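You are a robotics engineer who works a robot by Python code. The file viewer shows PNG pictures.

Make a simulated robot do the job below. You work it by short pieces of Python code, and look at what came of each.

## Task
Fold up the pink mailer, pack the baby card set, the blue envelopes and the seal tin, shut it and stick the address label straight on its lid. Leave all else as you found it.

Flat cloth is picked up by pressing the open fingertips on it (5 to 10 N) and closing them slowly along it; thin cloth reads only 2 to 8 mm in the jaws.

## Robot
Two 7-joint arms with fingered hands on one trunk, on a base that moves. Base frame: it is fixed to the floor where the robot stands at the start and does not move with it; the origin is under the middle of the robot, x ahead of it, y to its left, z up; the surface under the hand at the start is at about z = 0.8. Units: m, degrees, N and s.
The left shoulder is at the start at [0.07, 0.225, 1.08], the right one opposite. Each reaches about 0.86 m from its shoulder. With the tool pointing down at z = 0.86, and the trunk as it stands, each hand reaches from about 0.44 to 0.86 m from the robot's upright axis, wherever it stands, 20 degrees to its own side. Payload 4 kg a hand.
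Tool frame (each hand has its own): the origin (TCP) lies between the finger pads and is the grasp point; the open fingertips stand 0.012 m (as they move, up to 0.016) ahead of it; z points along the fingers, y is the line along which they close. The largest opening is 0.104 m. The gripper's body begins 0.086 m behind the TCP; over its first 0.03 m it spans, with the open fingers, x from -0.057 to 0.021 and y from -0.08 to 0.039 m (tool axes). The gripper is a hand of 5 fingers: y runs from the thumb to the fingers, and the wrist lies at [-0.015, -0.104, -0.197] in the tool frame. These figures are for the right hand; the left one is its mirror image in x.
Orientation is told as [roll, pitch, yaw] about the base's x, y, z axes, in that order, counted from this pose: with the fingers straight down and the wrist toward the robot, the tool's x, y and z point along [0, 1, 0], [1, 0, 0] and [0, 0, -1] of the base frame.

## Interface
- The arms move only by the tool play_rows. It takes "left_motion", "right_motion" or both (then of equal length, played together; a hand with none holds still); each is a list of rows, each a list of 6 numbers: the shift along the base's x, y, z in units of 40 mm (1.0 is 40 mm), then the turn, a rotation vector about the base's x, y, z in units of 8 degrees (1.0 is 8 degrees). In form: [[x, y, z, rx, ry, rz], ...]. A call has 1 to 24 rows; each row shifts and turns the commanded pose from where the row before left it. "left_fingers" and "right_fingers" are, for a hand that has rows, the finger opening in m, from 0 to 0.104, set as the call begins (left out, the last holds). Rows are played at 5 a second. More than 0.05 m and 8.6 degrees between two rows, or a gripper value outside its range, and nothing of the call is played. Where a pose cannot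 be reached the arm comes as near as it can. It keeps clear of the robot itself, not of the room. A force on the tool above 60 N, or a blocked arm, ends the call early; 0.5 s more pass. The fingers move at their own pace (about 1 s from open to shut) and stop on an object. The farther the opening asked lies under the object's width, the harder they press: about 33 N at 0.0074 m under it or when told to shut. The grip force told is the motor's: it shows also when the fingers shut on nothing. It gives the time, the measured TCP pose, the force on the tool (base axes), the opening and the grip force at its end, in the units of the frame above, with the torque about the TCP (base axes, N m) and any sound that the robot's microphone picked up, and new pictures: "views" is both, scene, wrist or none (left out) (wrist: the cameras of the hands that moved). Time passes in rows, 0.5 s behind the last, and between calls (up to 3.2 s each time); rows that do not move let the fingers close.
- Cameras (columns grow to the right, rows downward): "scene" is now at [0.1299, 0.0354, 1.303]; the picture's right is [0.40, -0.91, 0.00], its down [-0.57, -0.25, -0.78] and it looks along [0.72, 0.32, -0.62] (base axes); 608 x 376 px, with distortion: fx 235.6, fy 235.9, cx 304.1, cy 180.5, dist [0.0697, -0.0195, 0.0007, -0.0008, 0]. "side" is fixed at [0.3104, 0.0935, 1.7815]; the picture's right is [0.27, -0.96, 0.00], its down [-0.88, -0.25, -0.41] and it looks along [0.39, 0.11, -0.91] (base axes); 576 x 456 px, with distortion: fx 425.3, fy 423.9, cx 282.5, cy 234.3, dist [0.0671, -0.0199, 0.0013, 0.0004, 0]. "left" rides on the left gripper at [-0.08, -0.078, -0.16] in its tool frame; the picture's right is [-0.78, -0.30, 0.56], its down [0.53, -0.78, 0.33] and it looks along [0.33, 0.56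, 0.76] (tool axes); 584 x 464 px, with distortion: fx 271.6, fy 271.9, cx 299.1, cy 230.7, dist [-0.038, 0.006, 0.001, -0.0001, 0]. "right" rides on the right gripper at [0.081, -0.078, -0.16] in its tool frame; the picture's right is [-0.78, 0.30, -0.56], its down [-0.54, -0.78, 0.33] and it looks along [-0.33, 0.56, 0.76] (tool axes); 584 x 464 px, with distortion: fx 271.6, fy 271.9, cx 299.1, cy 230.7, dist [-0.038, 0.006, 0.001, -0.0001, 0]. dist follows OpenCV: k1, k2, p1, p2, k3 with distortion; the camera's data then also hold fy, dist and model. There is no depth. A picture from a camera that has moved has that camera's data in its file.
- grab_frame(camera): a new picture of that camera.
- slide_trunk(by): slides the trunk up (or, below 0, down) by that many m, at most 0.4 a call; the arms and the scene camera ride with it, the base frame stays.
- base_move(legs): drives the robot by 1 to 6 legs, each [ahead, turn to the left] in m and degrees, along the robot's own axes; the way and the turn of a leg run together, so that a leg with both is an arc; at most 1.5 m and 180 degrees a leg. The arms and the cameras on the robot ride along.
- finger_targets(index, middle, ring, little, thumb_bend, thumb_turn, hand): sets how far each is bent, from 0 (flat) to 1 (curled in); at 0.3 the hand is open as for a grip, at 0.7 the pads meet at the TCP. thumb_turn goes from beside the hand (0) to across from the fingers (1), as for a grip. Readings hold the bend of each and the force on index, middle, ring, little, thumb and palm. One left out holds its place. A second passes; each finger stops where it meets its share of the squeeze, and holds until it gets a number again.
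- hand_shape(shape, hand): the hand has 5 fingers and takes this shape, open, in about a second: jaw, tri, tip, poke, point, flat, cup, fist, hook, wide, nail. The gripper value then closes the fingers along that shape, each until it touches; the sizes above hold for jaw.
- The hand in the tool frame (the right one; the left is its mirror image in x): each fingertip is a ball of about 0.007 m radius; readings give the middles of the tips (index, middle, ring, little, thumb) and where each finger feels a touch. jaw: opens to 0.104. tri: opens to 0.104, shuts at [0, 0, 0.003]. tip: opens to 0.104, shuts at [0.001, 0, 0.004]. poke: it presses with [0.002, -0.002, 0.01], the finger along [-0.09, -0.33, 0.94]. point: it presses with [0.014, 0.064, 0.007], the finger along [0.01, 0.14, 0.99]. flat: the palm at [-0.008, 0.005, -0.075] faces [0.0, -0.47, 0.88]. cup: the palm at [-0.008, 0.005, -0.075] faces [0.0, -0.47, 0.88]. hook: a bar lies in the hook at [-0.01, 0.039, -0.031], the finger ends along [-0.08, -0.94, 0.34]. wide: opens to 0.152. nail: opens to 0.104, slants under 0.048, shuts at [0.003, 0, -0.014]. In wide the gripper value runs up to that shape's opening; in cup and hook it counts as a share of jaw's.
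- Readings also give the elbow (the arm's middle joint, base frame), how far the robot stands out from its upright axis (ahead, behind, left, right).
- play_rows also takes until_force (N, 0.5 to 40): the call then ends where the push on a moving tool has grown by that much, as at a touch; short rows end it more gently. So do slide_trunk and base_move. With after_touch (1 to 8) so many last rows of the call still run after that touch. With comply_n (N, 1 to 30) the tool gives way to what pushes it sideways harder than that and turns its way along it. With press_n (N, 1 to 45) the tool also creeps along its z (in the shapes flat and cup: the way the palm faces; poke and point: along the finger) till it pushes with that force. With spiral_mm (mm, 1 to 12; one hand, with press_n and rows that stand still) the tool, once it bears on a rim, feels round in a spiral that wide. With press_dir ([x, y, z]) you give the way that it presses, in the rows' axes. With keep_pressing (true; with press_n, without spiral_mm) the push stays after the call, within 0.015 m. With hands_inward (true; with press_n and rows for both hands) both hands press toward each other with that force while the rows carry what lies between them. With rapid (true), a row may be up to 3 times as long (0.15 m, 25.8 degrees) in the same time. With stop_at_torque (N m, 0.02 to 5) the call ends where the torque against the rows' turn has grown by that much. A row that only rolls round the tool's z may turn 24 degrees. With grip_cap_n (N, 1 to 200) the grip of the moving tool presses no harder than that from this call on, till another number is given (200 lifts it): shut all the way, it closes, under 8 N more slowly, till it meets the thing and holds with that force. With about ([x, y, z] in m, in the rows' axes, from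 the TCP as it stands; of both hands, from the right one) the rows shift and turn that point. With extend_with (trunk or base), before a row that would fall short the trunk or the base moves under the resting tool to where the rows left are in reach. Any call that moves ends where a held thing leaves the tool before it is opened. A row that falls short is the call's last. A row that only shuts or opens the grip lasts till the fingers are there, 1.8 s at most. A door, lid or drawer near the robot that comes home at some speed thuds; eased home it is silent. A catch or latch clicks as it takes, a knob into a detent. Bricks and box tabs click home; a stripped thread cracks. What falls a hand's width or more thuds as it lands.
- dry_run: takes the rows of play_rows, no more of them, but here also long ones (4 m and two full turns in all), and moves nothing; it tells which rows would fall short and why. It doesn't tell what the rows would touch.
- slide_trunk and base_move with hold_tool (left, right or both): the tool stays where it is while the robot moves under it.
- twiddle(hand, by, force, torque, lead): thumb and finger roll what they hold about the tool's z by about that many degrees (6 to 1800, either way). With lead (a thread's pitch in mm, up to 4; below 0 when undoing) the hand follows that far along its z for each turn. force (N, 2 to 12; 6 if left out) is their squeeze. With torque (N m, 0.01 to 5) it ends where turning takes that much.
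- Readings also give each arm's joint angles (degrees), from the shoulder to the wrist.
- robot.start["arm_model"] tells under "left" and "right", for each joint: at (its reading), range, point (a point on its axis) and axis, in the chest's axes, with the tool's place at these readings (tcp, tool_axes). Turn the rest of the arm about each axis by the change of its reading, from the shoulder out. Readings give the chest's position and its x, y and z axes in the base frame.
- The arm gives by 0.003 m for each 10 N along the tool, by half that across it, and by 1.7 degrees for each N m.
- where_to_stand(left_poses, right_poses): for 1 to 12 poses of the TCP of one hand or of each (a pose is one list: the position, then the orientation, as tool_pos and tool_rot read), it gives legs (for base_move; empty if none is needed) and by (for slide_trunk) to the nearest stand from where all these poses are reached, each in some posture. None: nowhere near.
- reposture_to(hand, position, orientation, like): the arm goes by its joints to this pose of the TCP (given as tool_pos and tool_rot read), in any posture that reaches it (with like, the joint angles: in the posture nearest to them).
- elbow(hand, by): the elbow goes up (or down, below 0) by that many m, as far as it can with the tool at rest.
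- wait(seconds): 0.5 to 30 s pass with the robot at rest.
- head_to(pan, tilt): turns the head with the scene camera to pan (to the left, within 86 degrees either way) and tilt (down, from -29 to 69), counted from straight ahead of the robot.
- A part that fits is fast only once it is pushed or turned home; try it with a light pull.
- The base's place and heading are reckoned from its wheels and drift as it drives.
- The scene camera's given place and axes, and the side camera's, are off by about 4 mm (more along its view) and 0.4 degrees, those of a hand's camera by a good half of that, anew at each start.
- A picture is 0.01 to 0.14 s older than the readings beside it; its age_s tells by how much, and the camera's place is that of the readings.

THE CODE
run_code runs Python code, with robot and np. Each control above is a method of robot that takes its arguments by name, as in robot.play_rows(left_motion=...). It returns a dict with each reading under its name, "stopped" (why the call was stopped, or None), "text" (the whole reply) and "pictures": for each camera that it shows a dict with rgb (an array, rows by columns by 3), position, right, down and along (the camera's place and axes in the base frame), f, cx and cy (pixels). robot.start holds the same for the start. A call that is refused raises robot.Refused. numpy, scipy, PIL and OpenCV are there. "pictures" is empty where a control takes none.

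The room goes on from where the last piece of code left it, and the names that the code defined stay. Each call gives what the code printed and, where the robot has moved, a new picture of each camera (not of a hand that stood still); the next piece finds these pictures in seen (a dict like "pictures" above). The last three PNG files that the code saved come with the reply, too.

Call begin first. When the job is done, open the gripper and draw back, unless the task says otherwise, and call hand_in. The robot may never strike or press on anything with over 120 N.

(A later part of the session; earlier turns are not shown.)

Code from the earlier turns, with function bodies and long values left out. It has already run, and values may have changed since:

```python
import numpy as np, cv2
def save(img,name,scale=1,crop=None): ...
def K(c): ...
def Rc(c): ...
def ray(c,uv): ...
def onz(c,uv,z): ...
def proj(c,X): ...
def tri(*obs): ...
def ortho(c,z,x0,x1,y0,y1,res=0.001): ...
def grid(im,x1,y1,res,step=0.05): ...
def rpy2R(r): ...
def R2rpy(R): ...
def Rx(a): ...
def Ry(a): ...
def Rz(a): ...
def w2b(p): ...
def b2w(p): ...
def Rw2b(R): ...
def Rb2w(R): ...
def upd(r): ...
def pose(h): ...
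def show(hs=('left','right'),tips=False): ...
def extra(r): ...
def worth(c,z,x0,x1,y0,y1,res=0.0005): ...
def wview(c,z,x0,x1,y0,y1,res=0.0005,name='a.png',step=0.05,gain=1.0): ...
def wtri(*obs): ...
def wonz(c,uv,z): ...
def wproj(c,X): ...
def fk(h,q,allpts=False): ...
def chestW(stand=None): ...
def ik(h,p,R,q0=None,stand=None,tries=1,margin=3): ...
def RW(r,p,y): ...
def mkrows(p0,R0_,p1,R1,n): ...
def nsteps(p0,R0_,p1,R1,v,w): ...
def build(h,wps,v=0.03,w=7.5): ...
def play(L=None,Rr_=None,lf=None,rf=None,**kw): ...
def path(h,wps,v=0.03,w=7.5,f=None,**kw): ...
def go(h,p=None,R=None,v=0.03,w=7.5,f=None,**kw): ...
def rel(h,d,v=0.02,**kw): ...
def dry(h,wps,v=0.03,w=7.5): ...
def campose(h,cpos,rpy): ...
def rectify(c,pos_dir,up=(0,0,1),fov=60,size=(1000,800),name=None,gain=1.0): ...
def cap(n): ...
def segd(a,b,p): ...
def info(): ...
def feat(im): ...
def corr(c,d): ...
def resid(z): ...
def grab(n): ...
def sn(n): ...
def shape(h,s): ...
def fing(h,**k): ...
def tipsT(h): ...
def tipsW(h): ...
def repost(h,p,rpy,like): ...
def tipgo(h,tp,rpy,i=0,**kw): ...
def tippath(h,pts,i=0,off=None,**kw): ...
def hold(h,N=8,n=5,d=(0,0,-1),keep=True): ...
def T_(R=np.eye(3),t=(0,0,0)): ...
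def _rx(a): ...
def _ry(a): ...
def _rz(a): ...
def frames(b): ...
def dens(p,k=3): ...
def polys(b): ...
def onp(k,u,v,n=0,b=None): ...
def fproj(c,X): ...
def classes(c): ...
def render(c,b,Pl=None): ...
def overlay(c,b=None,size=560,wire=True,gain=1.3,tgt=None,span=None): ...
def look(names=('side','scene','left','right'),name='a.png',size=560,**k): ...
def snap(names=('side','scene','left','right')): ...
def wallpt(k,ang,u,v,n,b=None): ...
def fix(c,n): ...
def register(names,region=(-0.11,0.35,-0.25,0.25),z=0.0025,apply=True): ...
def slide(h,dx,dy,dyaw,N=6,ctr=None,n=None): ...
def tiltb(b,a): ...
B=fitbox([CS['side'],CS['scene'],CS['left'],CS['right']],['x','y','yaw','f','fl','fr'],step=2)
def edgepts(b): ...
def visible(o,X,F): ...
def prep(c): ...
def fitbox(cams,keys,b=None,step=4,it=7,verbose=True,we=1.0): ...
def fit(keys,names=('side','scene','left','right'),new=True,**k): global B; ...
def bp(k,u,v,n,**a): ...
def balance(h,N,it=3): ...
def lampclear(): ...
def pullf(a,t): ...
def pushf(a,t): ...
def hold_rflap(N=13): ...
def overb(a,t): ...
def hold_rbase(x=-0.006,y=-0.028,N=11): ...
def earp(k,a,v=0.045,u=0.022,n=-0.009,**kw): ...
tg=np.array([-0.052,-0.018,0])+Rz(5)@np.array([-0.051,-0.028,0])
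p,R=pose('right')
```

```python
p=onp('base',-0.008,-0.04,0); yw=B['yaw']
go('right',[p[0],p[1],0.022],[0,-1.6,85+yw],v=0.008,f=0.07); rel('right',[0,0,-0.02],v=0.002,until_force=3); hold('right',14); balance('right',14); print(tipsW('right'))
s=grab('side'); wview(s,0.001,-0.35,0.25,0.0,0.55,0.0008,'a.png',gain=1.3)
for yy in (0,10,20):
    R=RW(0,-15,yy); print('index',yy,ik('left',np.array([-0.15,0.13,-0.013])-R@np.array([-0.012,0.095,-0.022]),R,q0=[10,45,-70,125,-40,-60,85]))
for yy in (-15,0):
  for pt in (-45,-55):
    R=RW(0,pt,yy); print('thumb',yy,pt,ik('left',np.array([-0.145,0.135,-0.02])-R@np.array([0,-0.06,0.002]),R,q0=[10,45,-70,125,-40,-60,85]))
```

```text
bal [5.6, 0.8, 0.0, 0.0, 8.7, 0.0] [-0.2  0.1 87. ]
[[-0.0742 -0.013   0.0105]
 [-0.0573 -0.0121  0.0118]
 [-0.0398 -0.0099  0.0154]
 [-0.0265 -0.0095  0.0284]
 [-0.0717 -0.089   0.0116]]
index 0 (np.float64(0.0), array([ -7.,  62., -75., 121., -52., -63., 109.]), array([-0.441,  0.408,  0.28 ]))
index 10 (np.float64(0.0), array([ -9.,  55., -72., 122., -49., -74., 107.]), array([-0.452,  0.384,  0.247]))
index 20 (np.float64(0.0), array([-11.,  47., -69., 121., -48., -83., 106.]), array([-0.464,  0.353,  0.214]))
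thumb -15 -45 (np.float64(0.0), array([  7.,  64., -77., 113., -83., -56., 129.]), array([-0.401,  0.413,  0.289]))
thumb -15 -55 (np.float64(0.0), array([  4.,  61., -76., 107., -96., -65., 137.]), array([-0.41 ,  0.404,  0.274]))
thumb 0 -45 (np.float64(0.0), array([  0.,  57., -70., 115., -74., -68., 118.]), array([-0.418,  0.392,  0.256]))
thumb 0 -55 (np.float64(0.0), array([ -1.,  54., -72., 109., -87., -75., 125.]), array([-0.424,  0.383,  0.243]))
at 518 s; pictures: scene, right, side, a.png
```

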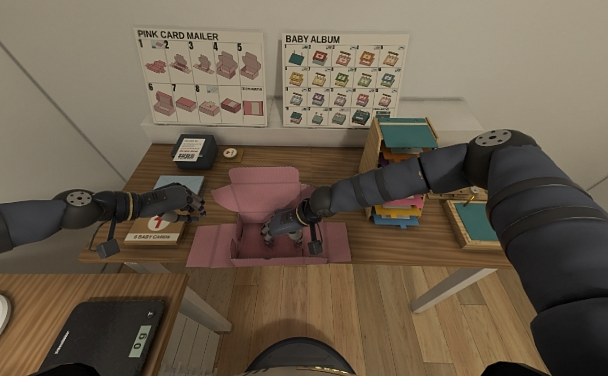

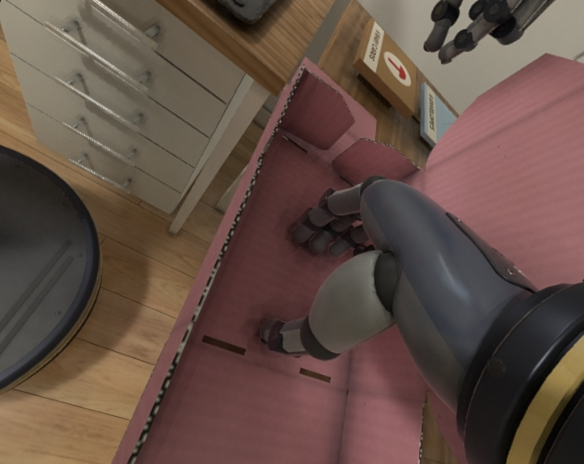

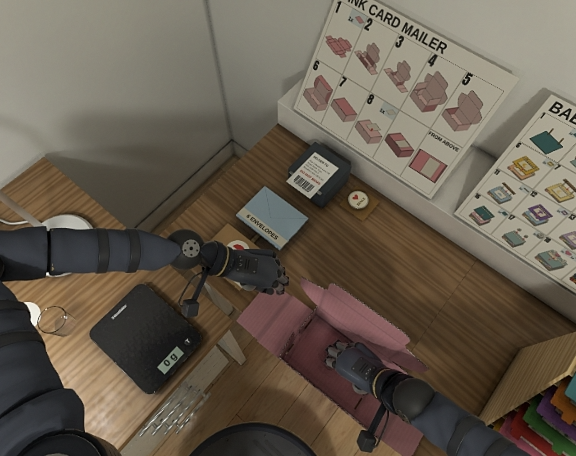

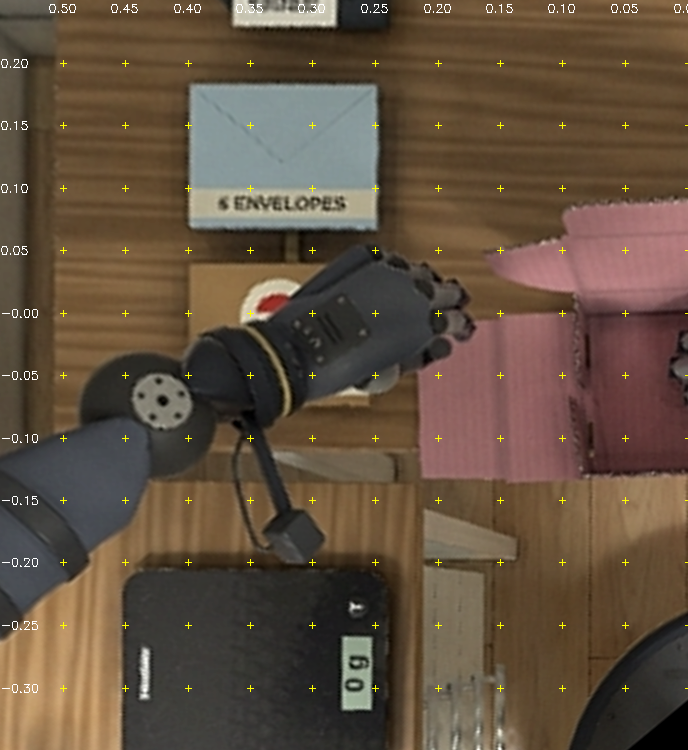

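```python
go('left',[-0.10,0.13,0.16],[0,-12,-20]); go('left',[-0.22,0.08,0.09],[0,-12,5]); show(['left']); info()
def pointhand(h):
    fing(h,index=0,middle=1,ring=1,little=1,thumb_bend=1,thumb_turn=0.36); upd(robot.wait(seconds=1.5)); print(tipsT(h).round(3).tolist())
pointhand('left')
fit('x y yaw f',step=1.5,names=('side','scene','right'))
tippath('left',[(bp('f',-0.048,0.06,-0.025),[0,-12,8]),(bp('f',-0.048,0.06,-0.0085,f=93),[0,-12,8],6),(bp('f',-0.048,0.06,-0.025),[0,-12,8],3)]); 
q=bp('sl',-0.054,0.052,-0.016); print(q)
tippath('left',[(q+[-0.032,-0.003,0.04],[0,-15,10]),(q+[-0.032,-0.003,0],[0,-15,10])],v=0.012); show(['left'],True); info()
B['f']=90; fit('f',step=1.5); look(tgt=onp('base',-0.04,0.1,0.02),span=0.3)
```

```text
left p [-0.1014  0.1294  0.157 ] rpy [  0.1 -12.  -19.8] F [-0.   1.  -0.3] w 0.0052 g 0.0 tip ff [0.0, 0.0, 0.1, 0.0, 0.0, 0.0] q [-13.4, 17.1, 10.4, 143.8, -147.3, 81.7, 172.1]
  >> left hand out of reach, approached as far as the arm can: row 1 (row 1: joint 4, 7 at its end (1 is at the shoulder); short by 0.028 m and 5.0 degrees)
  >> right_still pressing with: 14
  >> right_touch: [[0.0102, 0.0401, 0.0108], [-0.0063, 0.041, 0.0118], -, -, [0.0042, -0.0443, 0.0115]]
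  >> left joints allow a turn about the tool's z of: [290.0, 0.0]
chest [-0.4913 -0.1     0.4506] head 0.5 elbows [-0.473  0.227  0.14 ] [-0.103 -0.402  0.39 ]
lamp clearance 0.221
[[-0.012, 0.096, -0.024], [0.01, -0.007, -0.058], [0.025, -0.009, -0.062], [0.036, -0.01, -0.066], [-0.024, 0.036, -0.035]]
{'x': -0.0646, 'y': -0.0109, 'yaw': 2.3, 'f': 86.6}
[-0.1245  0.1348 -0.0133]
left p [-0.1051  0.13    0.1475] rpy [  0.  -11.9 -18.6] F [0.8 0.  0.7] w 0.0476 g 0.0 fingers ff [0.0, 0.0, 0.0, 0.0, 0.0, 0.1] q [-15.2, 15.9, 10.1, 143.8, -149.3, 80.5, 172.1]
   tips [[-0.0248, 0.0902, 0.1909], [-0.1197, 0.1456, 0.2024], [-0.1172, 0.1604, 0.2064], [-0.1162, 0.1711, 0.2103], [-0.0858, 0.098, 0.1892]]
  >> left hand out of reach, approached as far as the arm can: row 1 (row 1: joint 4, 7 at its end (1 is at the shoulder); short by 0.006 m and 1.0 degrees)
  >> right_still pressing with: 14
  >> right_touch: [[0.0102, 0.0395, 0.0108], [-0.007, 0.0411, 0.0118], -, -, [0.0047, -0.0444, 0.0112]]
  >> left joints allow a turn about the tool's z of: [290.0, 0.0]
chest [-0.4913 -0.0999  0.4506] head 0.5 elbows [-0.484  0.219  0.14 ] [-0.103 -0.402  0.39 ]
lamp clearance 0.221
{'f': 86.5}
at 527 s; pictures: scene, left, side, a.png
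```

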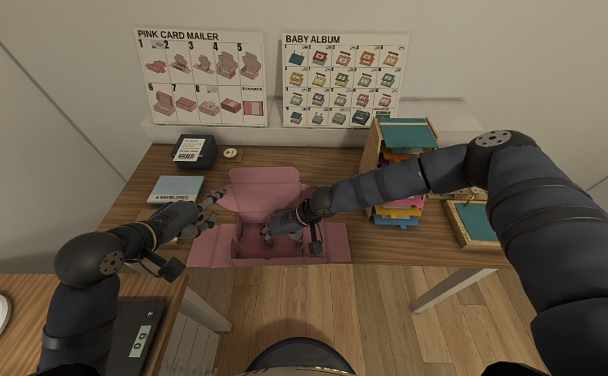

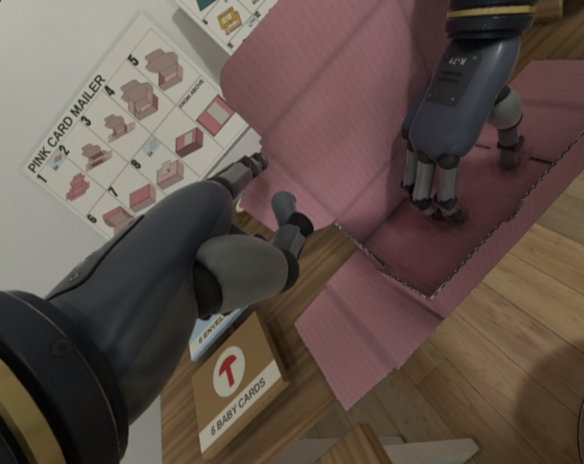

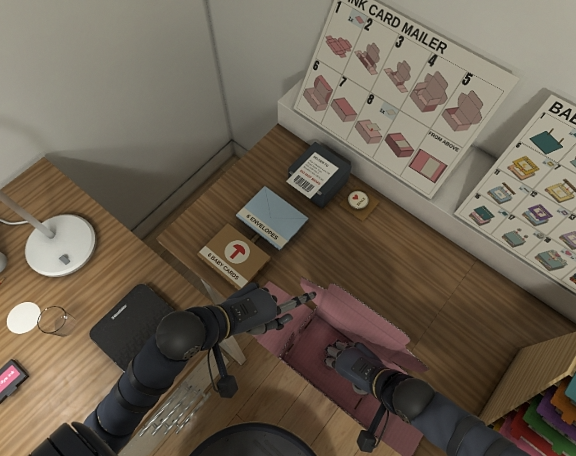

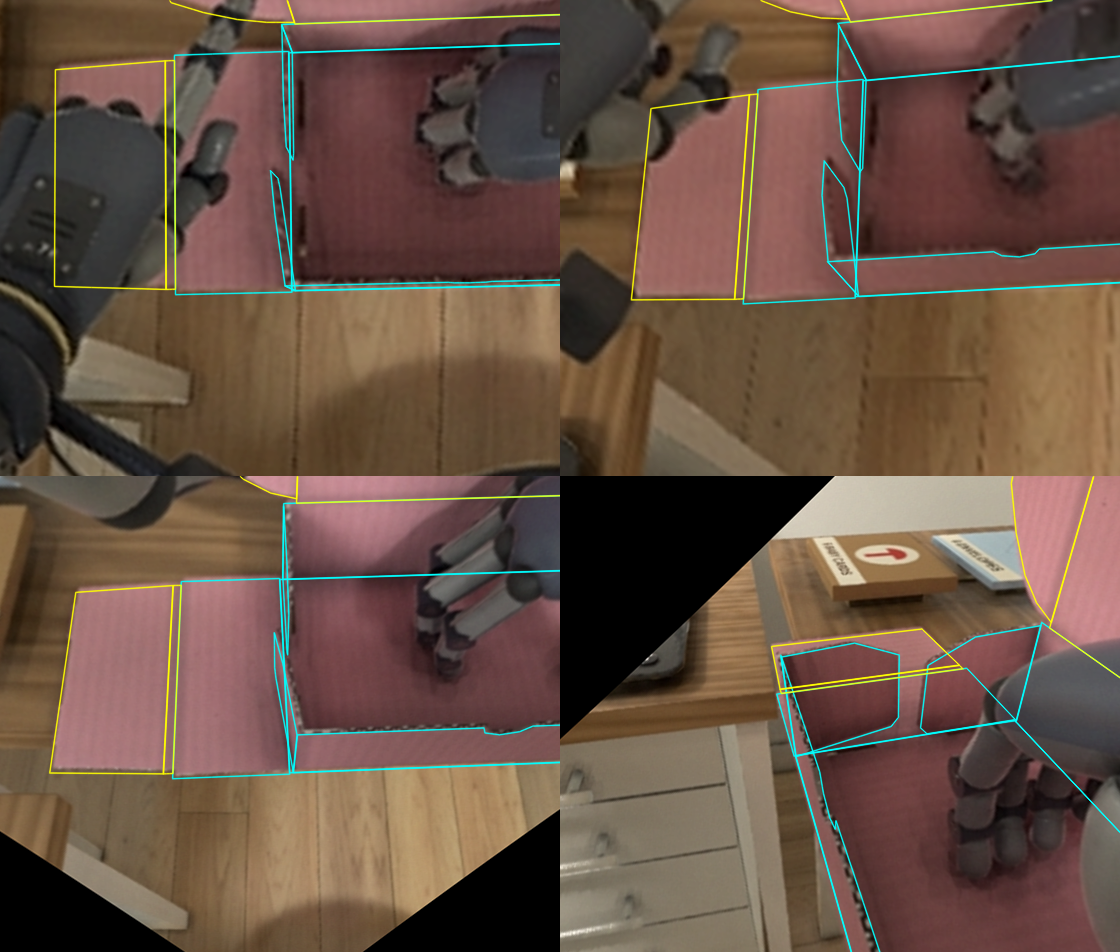

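```python
_play=play
def play(L=None,Rr_=None,lf=None,rf=None,soft=False,**kw):
    n=max(len(L or []),len(Rr_ or [])); Z=[[0.]*6]
    if L is not None: L=L+Z*(n-len(L))
    if Rr_ is not None: Rr_=Rr_+Z*(n-len(Rr_))
    for i in range(0,n,24):
        a=dict(kw)
        if L is not None:
            a['left_motion']=L[i:i+24]
            if lf is not None and i==0: a['left_fingers']=lf
        if Rr_ is not None:
            a['right_motion']=Rr_[i:i+24]
            if rf is not None and i==0: a['right_fingers']=rf
        r=upd(robot.play_rows(**a))
        if not soft and ('out of reach' in r['text'] or (r['stopped'] and 'until_force' not in kw)):
            show(); info(); raise RuntimeError('move fell short')
        if r['stopped']: break
    return r
go('left',[-0.06,0.22,0.22],[0,-10,-25]); go('left',[0.02,0.28,0.33],[0,-5,-25]); show(['left']); info()
e,q,el=ik('left',[0.02,0.28,0.33],RW(0,0,-10),q0=[55,45,-45,115,50,-80,45]); print(e,q,el)
repost('left',[0.02,0.28,0.33],[0,0,-10],q); show(); info()
```

```text
left p [0.0194 0.2798 0.3284] rpy [ -0.3  -5.3 -25.2] F [ 0.3 -0.2  0. ] w 0.0476 g 0.0 fingers ff [0.0, 0.0, 0.0, 0.0, 0.0, 0.0] q [36.3, 38.8, 13.6, 108.0, -121.0, 108.2, 167.6]
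  >> right_still pressing with: 14
  >> right_touch: [[0.0106, 0.0403, 0.011], [-0.007, 0.0413, 0.011], -, -, [0.0037, -0.0436, 0.011]]
  >> left joints allow a turn about the tool's z of: [350.0, -10.0]
chest [-0.4917 -0.0993  0.4512] head 0.5 elbows [-0.255  0.339  0.258] [-0.101 -0.407  0.39 ]
lamp clearance 0.246
0.0 [ 46.  70. -22. 110.  73. -84.  18.] [-0.326  0.434  0.38 ]
left p [0.02   0.2792 0.3294] rpy [ -0.2  -0.4 -10.2] F [ 1.2 -0.1  0.1] w 0.0476 g 0.1 fingers ff [0.0, 0.1, 0.0, 0.0, 0.0, 0.0] q [44.6, 69.8, -21.2, 110.6, 72.6, -82.8, 17.8]
right p [-0.0705 -0.05    0.0138] rpy [-0.2 -0.3 87. ] F [ 0.2 -0.  14.7] w 0.0634 g 0.4 wide ff [5.8, 0.7, 0.0, 0.0, 7.8, 0.0] q [80.6, 17.5, -123.4, 94.5, 80.2, -18.1, -6.1]
  >> right_still pressing with: 14
  >> right_touch: [[0.0095, 0.0411, 0.0113], [-0.0062, 0.0413, 0.0113], -, -, [0.0047, -0.0446, 0.0106]]
chest [-0.491  -0.1013  0.4539] head 0.5 elbows [-0.324  0.433  0.38 ] [-0.105 -0.406  0.391]
lamp clearance 0.208
at 536 s; pictures: scene, left, side
```

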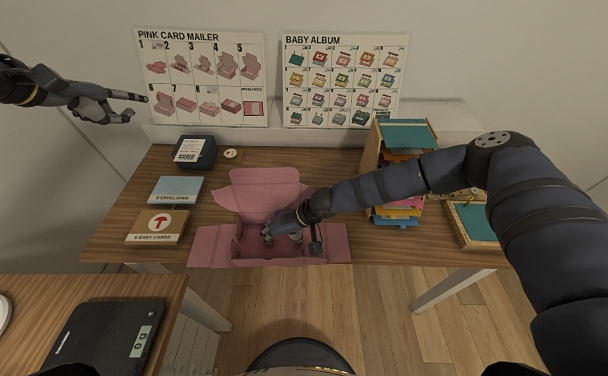

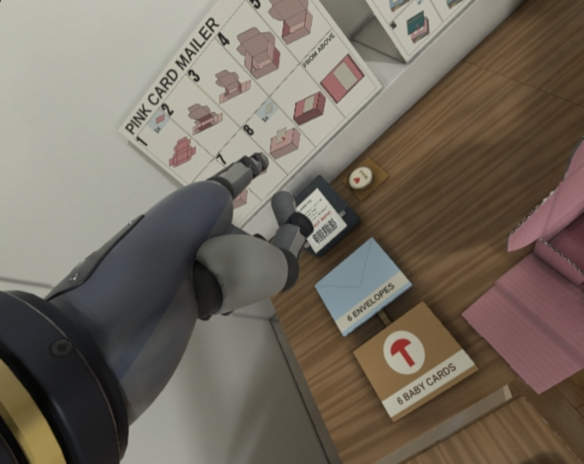

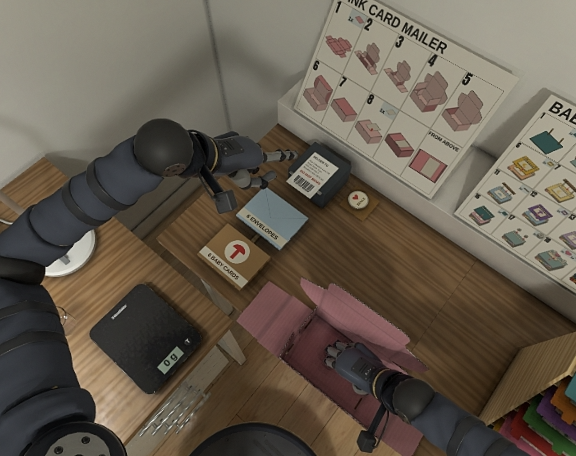

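```python
wps=[([-0.04,0.21,0.13],[0,-3,0]),([-0.12,0.19,0.06],[0,-8,3]),([-0.24,0.11,0.0],[0,-12,8])]
dry('left',wps); path('left',wps); show(['left']); info()
tippath('left',[(bp('f',-0.048,0.06,-0.025),[0,-12,8]),(bp('f',-0.048,0.06,-0.0085,f=93),[0,-12,8],6),(bp('f',-0.048,0.06,-0.025),[0,-12,8],3)]); 
q=bp('sl',-0.054,0.052,-0.016); print(q)
tippath('left',[(q+[-0.035,-0.003,0.04],[0,-15,10]),(q+[-0.032,-0.003,0],[0,-15,10])],v=0.012); show(['left'],True); info()
B['f']=90; fit('f',step=1.5); look(tgt=onp('base',-0.04,0.1,0.02),span=0.3)
```

```text
every row is in reach
left fingertips at the last pose, as now bent (base frame): [[0.438, 0.163, 0.844], [0.341, 0.215, 0.856], [0.342, 0.23, 0.86], [0.344, 0.241, 0.865], [0.376, 0.169, 0.842]]
left p [-0.2399  0.1103 -0.0009] rpy [  0.3 -11.6   8.2] F [ 0.1 -0.   0. ] w 0.0476 g 0.2 fingers ff [0.1, 0.0, 0.1, 0.1, 0.1, 0.0] q [-32.3, 48.8, -43.9, 134.8, -44.3, -66.6, 84.0]
  >> right_still pressing with: 14
  >> right_touch: [[0.0092, 0.0404, 0.0109], [-0.0073, 0.0408, 0.0105], -, -, [0.0037, -0.0438, 0.011]]
  >> left joints allow a turn about the tool's z of: [80.0, -100.0]
chest [-0.4908 -0.1     0.4526] head 0.5 elbows [-0.534  0.365  0.253] [-0.101 -0.407  0.39 ]
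lamp clearance 0.109
[-0.1245  0.1348 -0.0133]
left p [-0.2437  0.1292 -0.0606] rpy [ -0.1 -15.1  10.1] F [ 0.   0.2 -0.4] w 0.0474 g 0.0 fingers ff [0.0, 0.1, 0.0, 0.1, 0.1, 0.1] q [-32.1, 46.5, -45.2, 121.0, -54.7, -59.8, 97.4]
   tips [[-0.1559, 0.1322, -0.0117], [-0.267, 0.1355, -0.0069], [-0.2722, 0.1496, -0.003], [-0.2766, 0.1595, 0.0007], [-0.2138, 0.1101, -0.0174]]
  >> right_still pressing with: 14
  >> right_touch: [[0.0103, 0.0413, 0.0114], [-0.007, 0.0417, 0.011], -, -, [0.0039, -0.0441, 0.0115]]
  >> left joints allow a turn about the tool's z of: [120.0, -110.0]
chest [-0.4908 -0.0999  0.4525] head 0.5 elbows [-0.538  0.357  0.244] [-0.101 -0.407  0.39 ]
lamp clearance 0.114
{'f': 90.7}
at 546 s; pictures: scene, left, side, a.png
```

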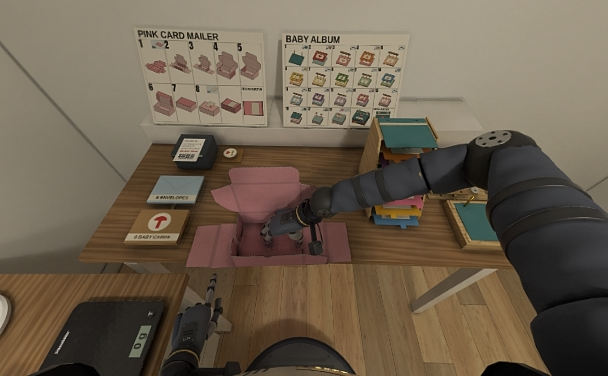

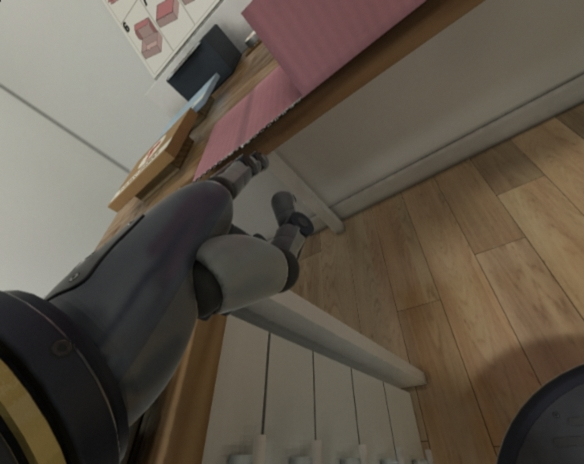

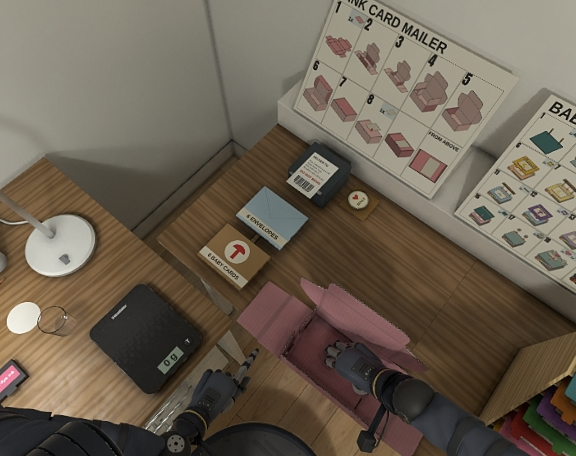

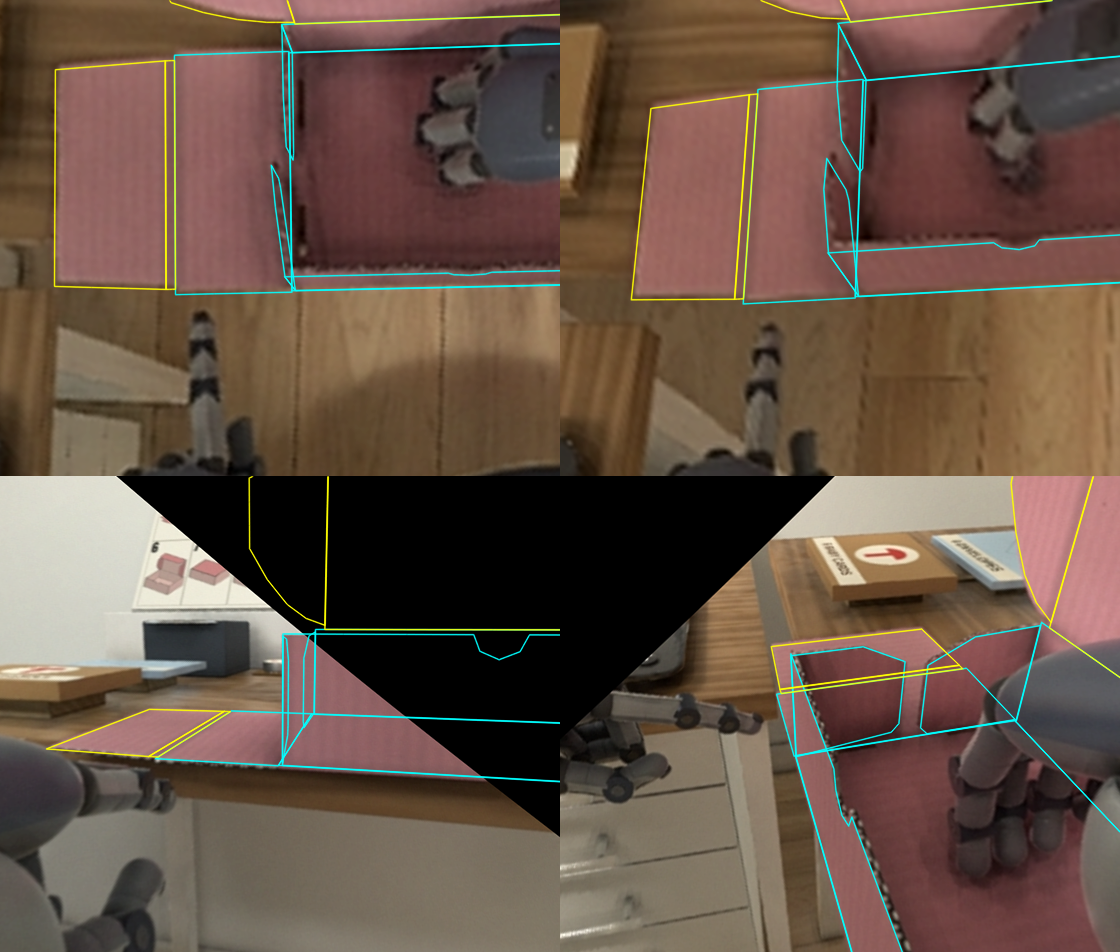

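```python
tippath('left',[(bp('sl',-0.053,0.054,-0.015),[0,-15,8])],v=0.008)
tippath('left',[(bp('sl',u,0.054,-0.009,sl=a),[0,-15,8],3) for a,u in [(0,-0.053),(10,-0.053),(20,-0.048),(30,-0.042),(42,-0.038)]]); show(['left'],True); info()
B['sl']=38; fit('x y yaw sl pl',step=3); look(tgt=onp('base',-0.02,0.1,0.04),span=0.3)
```

```text
left p [-0.1928  0.1295 -0.0136] rpy [ -0.2 -14.8   8.1] F [-0.7  0.5  0. ] w 0.0462 g 0.2 fingers ff [0.9, 0.1, 0.1, 0.0, 0.0, 0.1] q [-26.5, 50.0, -41.8, 129.3, -41.1, -61.5, 86.2]
   tips [[-0.1068, 0.1322, 0.0313], [-0.2156, 0.1367, 0.0402], [-0.2202, 0.151, 0.0441], [-0.2243, 0.161, 0.0478], [-0.1634, 0.1093, 0.0295]]
  >> left_touch: [[-0.0162, 0.0705, -0.0464], -, -, -, -]
  >> right_still pressing with: 14
  >> right_touch: [[0.0092, 0.0422, 0.0112], [-0.0071, 0.0417, 0.0109], -, -, [0.0042, -0.0434, 0.0107]]
  >> left joints allow a turn about the tool's z of: [80.0, -110.0]
chest [-0.4907 -0.0998  0.4525] head 0.5 elbows [-0.511  0.371  0.247] [-0.101 -0.407  0.39 ]
lamp clearance 0.122
{'x': -0.0648, 'y': -0.0121, 'yaw': 2.3, 'sl': 51.6, 'pl': 0.5}
at 551 s; pictures: scene, left, side, a.png
```

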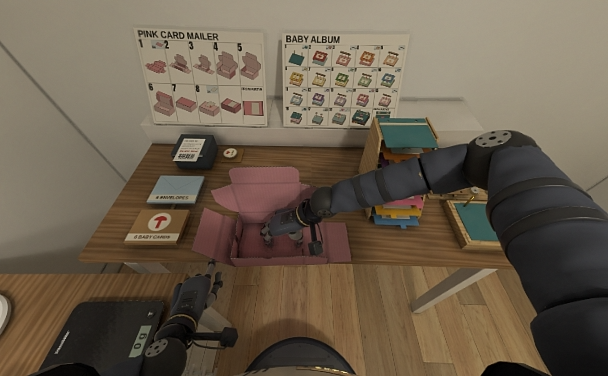

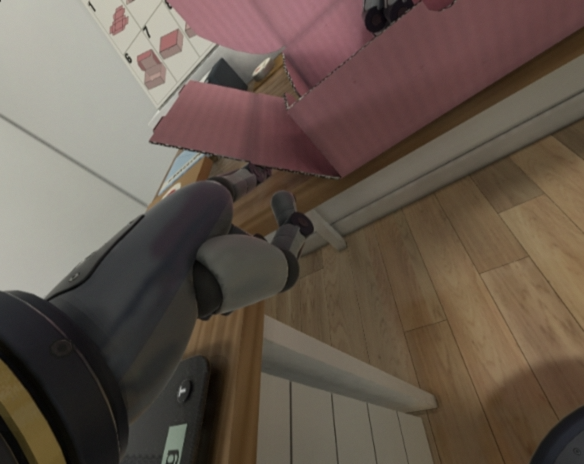

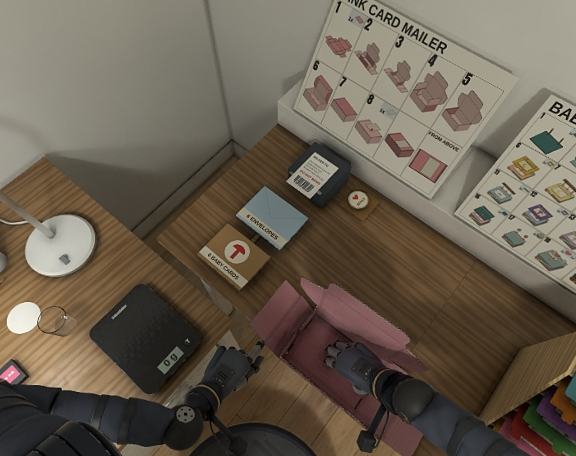

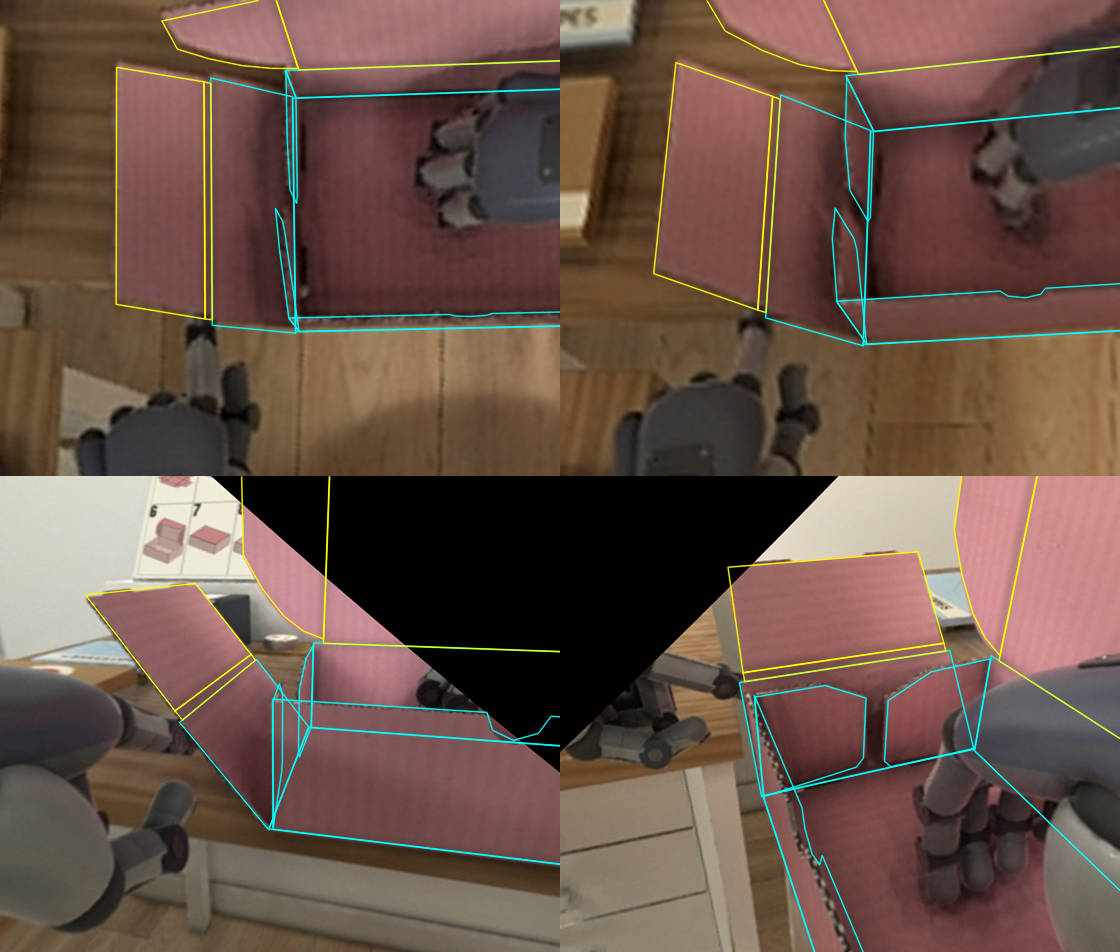

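```python
def sidep(n_,s,a,u=-0.036,v=0.042,n=-0.010):
    return bp('i'+n_,u,v if n_=='l' else -v,n,**{'s'+n_:s,'p'+n_:a/2,'i'+n_:a/2})
tippath('left',[(sidep('l',s,a,v=v),[0,-15,5],3) for s,a,v in [(46,0,0.015),(50,2,0.04),(62,4,0.042),(74,5,0.042),(86,6,0.042),(90,15,0.042)]]); show(['left'],True)
B.update(sl=90,pl=7,il=7,fl=89,bl=89); fit('x y yaw sl pl il f b l',step=2); look(tgt=onp('base',-0.01,0.07,0.06),span=0.3)
```

```text
left p [-0.1946  0.1133  0.064 ] rpy [  0.1 -15.1   5. ] F [-0.5  1.2 -0.3] w 0.043 g 0.0 fingers ff [0.5, 0.0, 0.0, 0.0, 0.1, 0.0] q [-25.3, 54.0, -41.2, 144.0, -34.7, -70.2, 77.0]
right p [-0.0705 -0.05    0.0138] rpy [-0.2 -0.3 87. ] F [ 0.5  0.  13.5] w 0.0638 g 0.9 wide ff [5.5, 0.9, 0.0, 0.0, 7.3, 0.0] q [81.0, 17.6, -123.3, 94.9, 80.1, -18.3, -5.9]
  >> left_touch: [[-0.0291, 0.0927, -0.0225], -, -, -, -]
  >> left hand out of reach, approached as far as the arm can: row 14 (row 14: joint 4 at its end (1 is at the shoulder); short by 0.008 m and 0.0 degrees)
  >> right_still pressing with: 14
  >> right_touch: [[0.0112, 0.0418, 0.0111], [-0.0072, 0.0414, 0.0106], -, -, [0.0043, -0.0437, 0.0109]]
  >> left joints allow a turn about the tool's z of: [70.0, -100.0]
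chest [-0.4907 -0.0993  0.4512] head 0.5 elbows [-0.497  0.385  0.262] [-0.101 -0.407  0.39 ]
lamp clearance 0.12
Traceback (most recent call last):
  File "code67", line 4, in <module>
    tippath('left',[(sidep('l',s,a,v=v),[0,-15,5],3) for s,a,v in [(46,0,0.015),(50,2,0.04),(62,4,0.042),(74,5,0.042),(86,6,0.042),(90,15,0.042)]]); show(['left'],True)
    ~~~~~~~^^^^^^^^^^^^^^^^^^^^^^^^^^^^^^^^^^^^^^^^^^^^^^^^^^^^^^^^^^^^^^^^^^^^^^^^^^^^^^^^^^^^^^^^^^^^^^^^^^^^^^^^^^^^^^^^^^^^^^^^^^^^^^^^^^^^^^^^
  File "code17", line 10, in tippath
    return path(h,wps,**kw)
  File "code8", line 27, in path
    return play(L=rows,lf=f,**kw) if h=='left' else play(Rr_=rows,rf=f,**kw)
           ~~~~^^^^^^^^^^^^^^^^^^
  File "code64", line 17, in play
    show(); info(); raise RuntimeError('move fell short')
                    ^^^^^^^^^^^^^^^^^^^^^^^^^^^^^^^^^^^^^
RuntimeError: move fell short
at 554 s; pictures: scene, left, side
```

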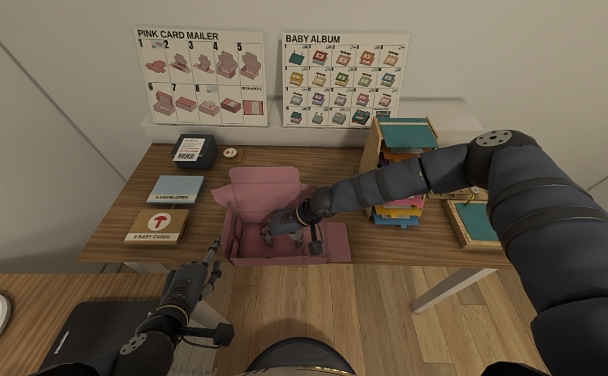

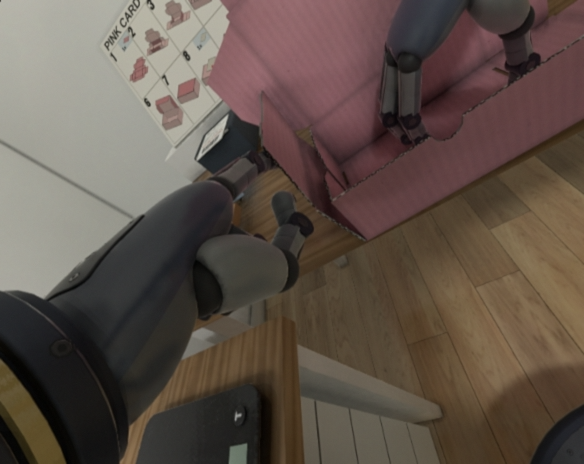

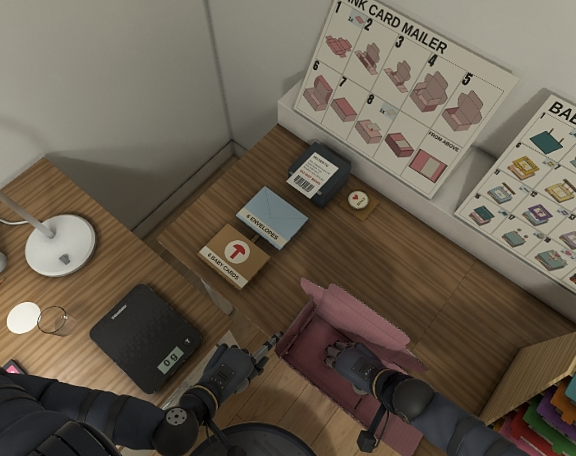

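```python
B.update(sl=80,pl=3,il=3); fit('sl pl',step=2)
tippath('left',[(sidep('l',s,a,u=-0.040),[0,pt,yy],3) for s,a,pt,yy in [(78,4,-26,-5),(86,6,-28,-10),(90,15,-28,-12)]]); show(['left'],True); info()
B.update(sl=90,pl=7,il=7,fl=89,bl=89); fit('x y yaw sl pl il f b l',step=2); look(tgt=onp('base',-0.01,0.07,0.06),span=0.3)
```

```text
{'sl': 80.9, 'pl': 7.2}
left p [-0.1725  0.1167  0.052 ] rpy [  0.  -28.2 -12.3] F [-0.4  0.  -0.5] w 0.0455 g 0.0 fingers ff [0.2, 0.0, 0.1, 0.0, 0.0, 0.1] q [-29.1, 63.9, -39.7, 133.9, -57.2, -45.6, 96.1]
   tips [[-0.104, 0.0915, 0.1154], [-0.2031, 0.1338, 0.0994], [-0.2033, 0.1489, 0.1026], [-0.2044, 0.1599, 0.1056], [-0.1624, 0.0897, 0.1]]
  >> left_touch: [[-0.0162, 0.0938, -0.0195], -, -, -, -]
  >> right_still pressing with: 14
  >> right_touch: [[0.0096, 0.0422, 0.0102], [-0.0076, 0.0415, 0.0115], -, -, [0.0042, -0.0445, 0.0112]]
  >> left joints allow a turn about the tool's z of: [60.0, -130.0]
chest [-0.4907 -0.0994  0.4516] head 0.5 elbows [-0.488  0.414  0.306] [-0.101 -0.407  0.39 ]
lamp clearance 0.107
{'x': -0.0647, 'y': -0.0111, 'yaw': 2.3, 'sl': 84.1, 'pl': 5.2, 'il': 2.8, 'f': 88.1, 'b': 89.5, 'l': -0.9}
at 557 s; pictures: scene, left, side, a.png
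```

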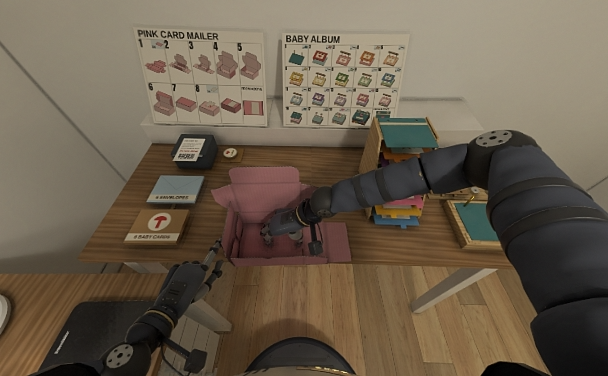

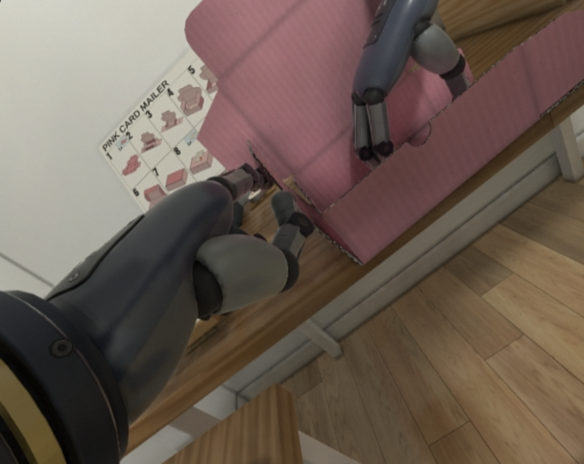

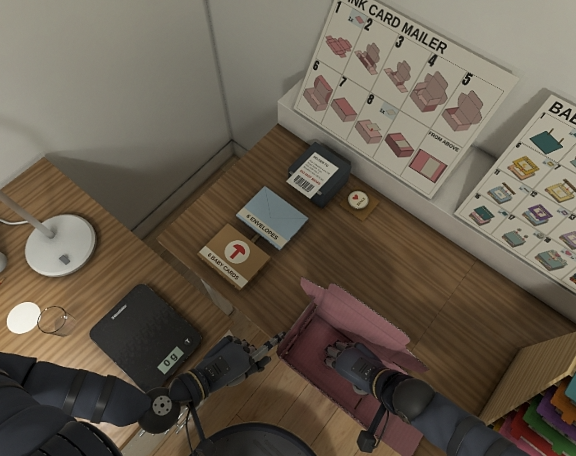

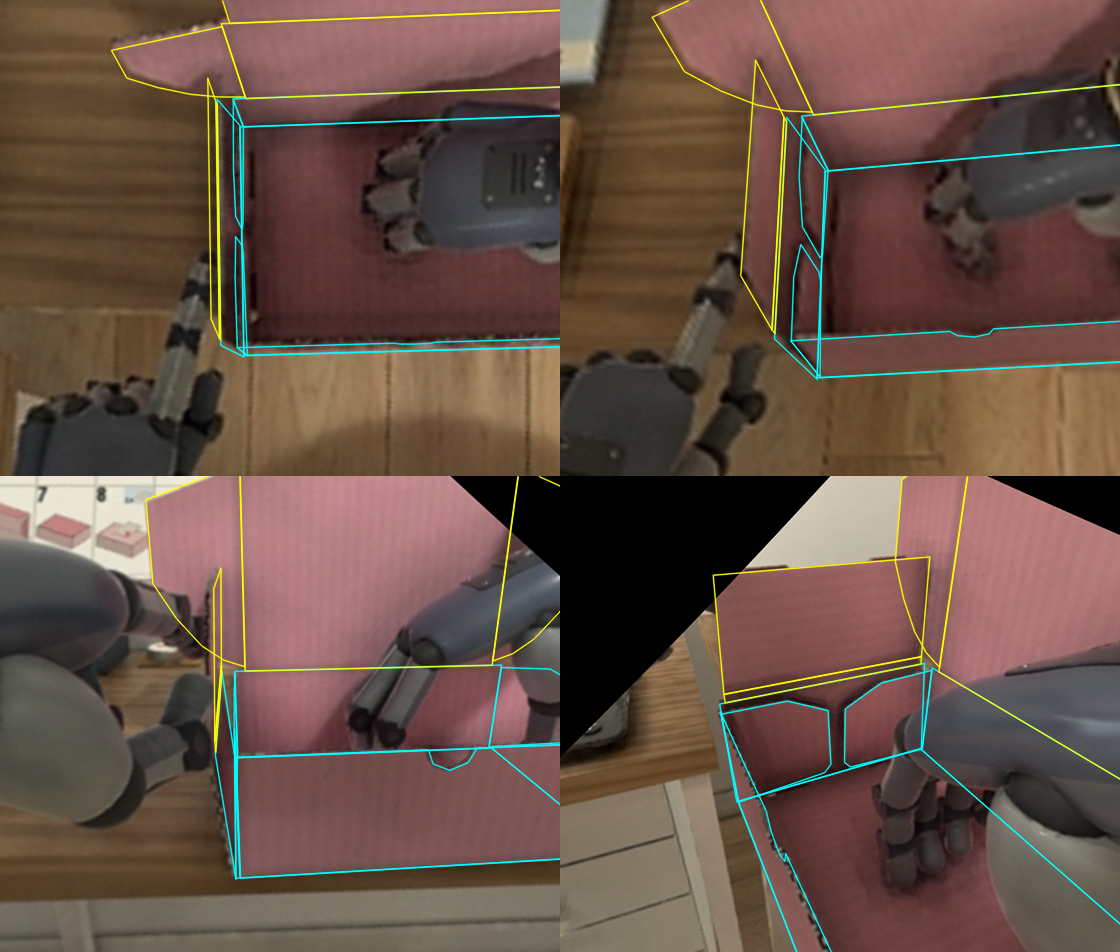

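```python
tippath('left',[(sidep('l',91,a,u=-0.038,v=0.043,n=-0.008),[0,pt,yy],3) for a,pt,yy in [(25,-27,-10),(40,-25,-8),(55,-22,-6),(70,-18,-5)]]); show(['left'],True); info()
B.update(sl=91,pl=30,il=30); fit('x y yaw sl pl il',step=3); look(tgt=onp('base',-0.01,0.07,0.06),span=0.26)
```

```text
left p [-0.1858  0.0568  0.0431] rpy [  0.1 -18.   -5.3] F [-0.8  0.1  0.3] w 0.0472 g 0.0 fingers ff [0.1, 0.1, 0.0, 0.0, 0.0, 0.1] q [-21.0, 46.8, -47.5, 138.0, -38.9, -61.8, 69.9]
   tips [[-0.1035, 0.0381, 0.0955], [-0.2093, 0.0691, 0.0957], [-0.2107, 0.0841, 0.0994], [-0.2126, 0.0948, 0.1031], [-0.1643, 0.0304, 0.0875]]
  >> right_still pressing with: 14
  >> right_touch: [[0.0101, 0.0418, 0.0109], [-0.0074, 0.0405, 0.0106], -, -, [0.0034, -0.0441, 0.011]]
  >> left joints allow a turn about the tool's z of: [310.0, -90.0]
chest [-0.4906 -0.0995  0.4516] head 0.5 elbows [-0.497  0.354  0.226] [-0.101 -0.407  0.39 ]
lamp clearance 0.142
{'x': -0.0648, 'y': -0.012, 'yaw': 2.4, 'sl': 55.5, 'pl': -5.7, 'il': 11.4}
at 560 s; pictures: scene, left, side, a.png
```

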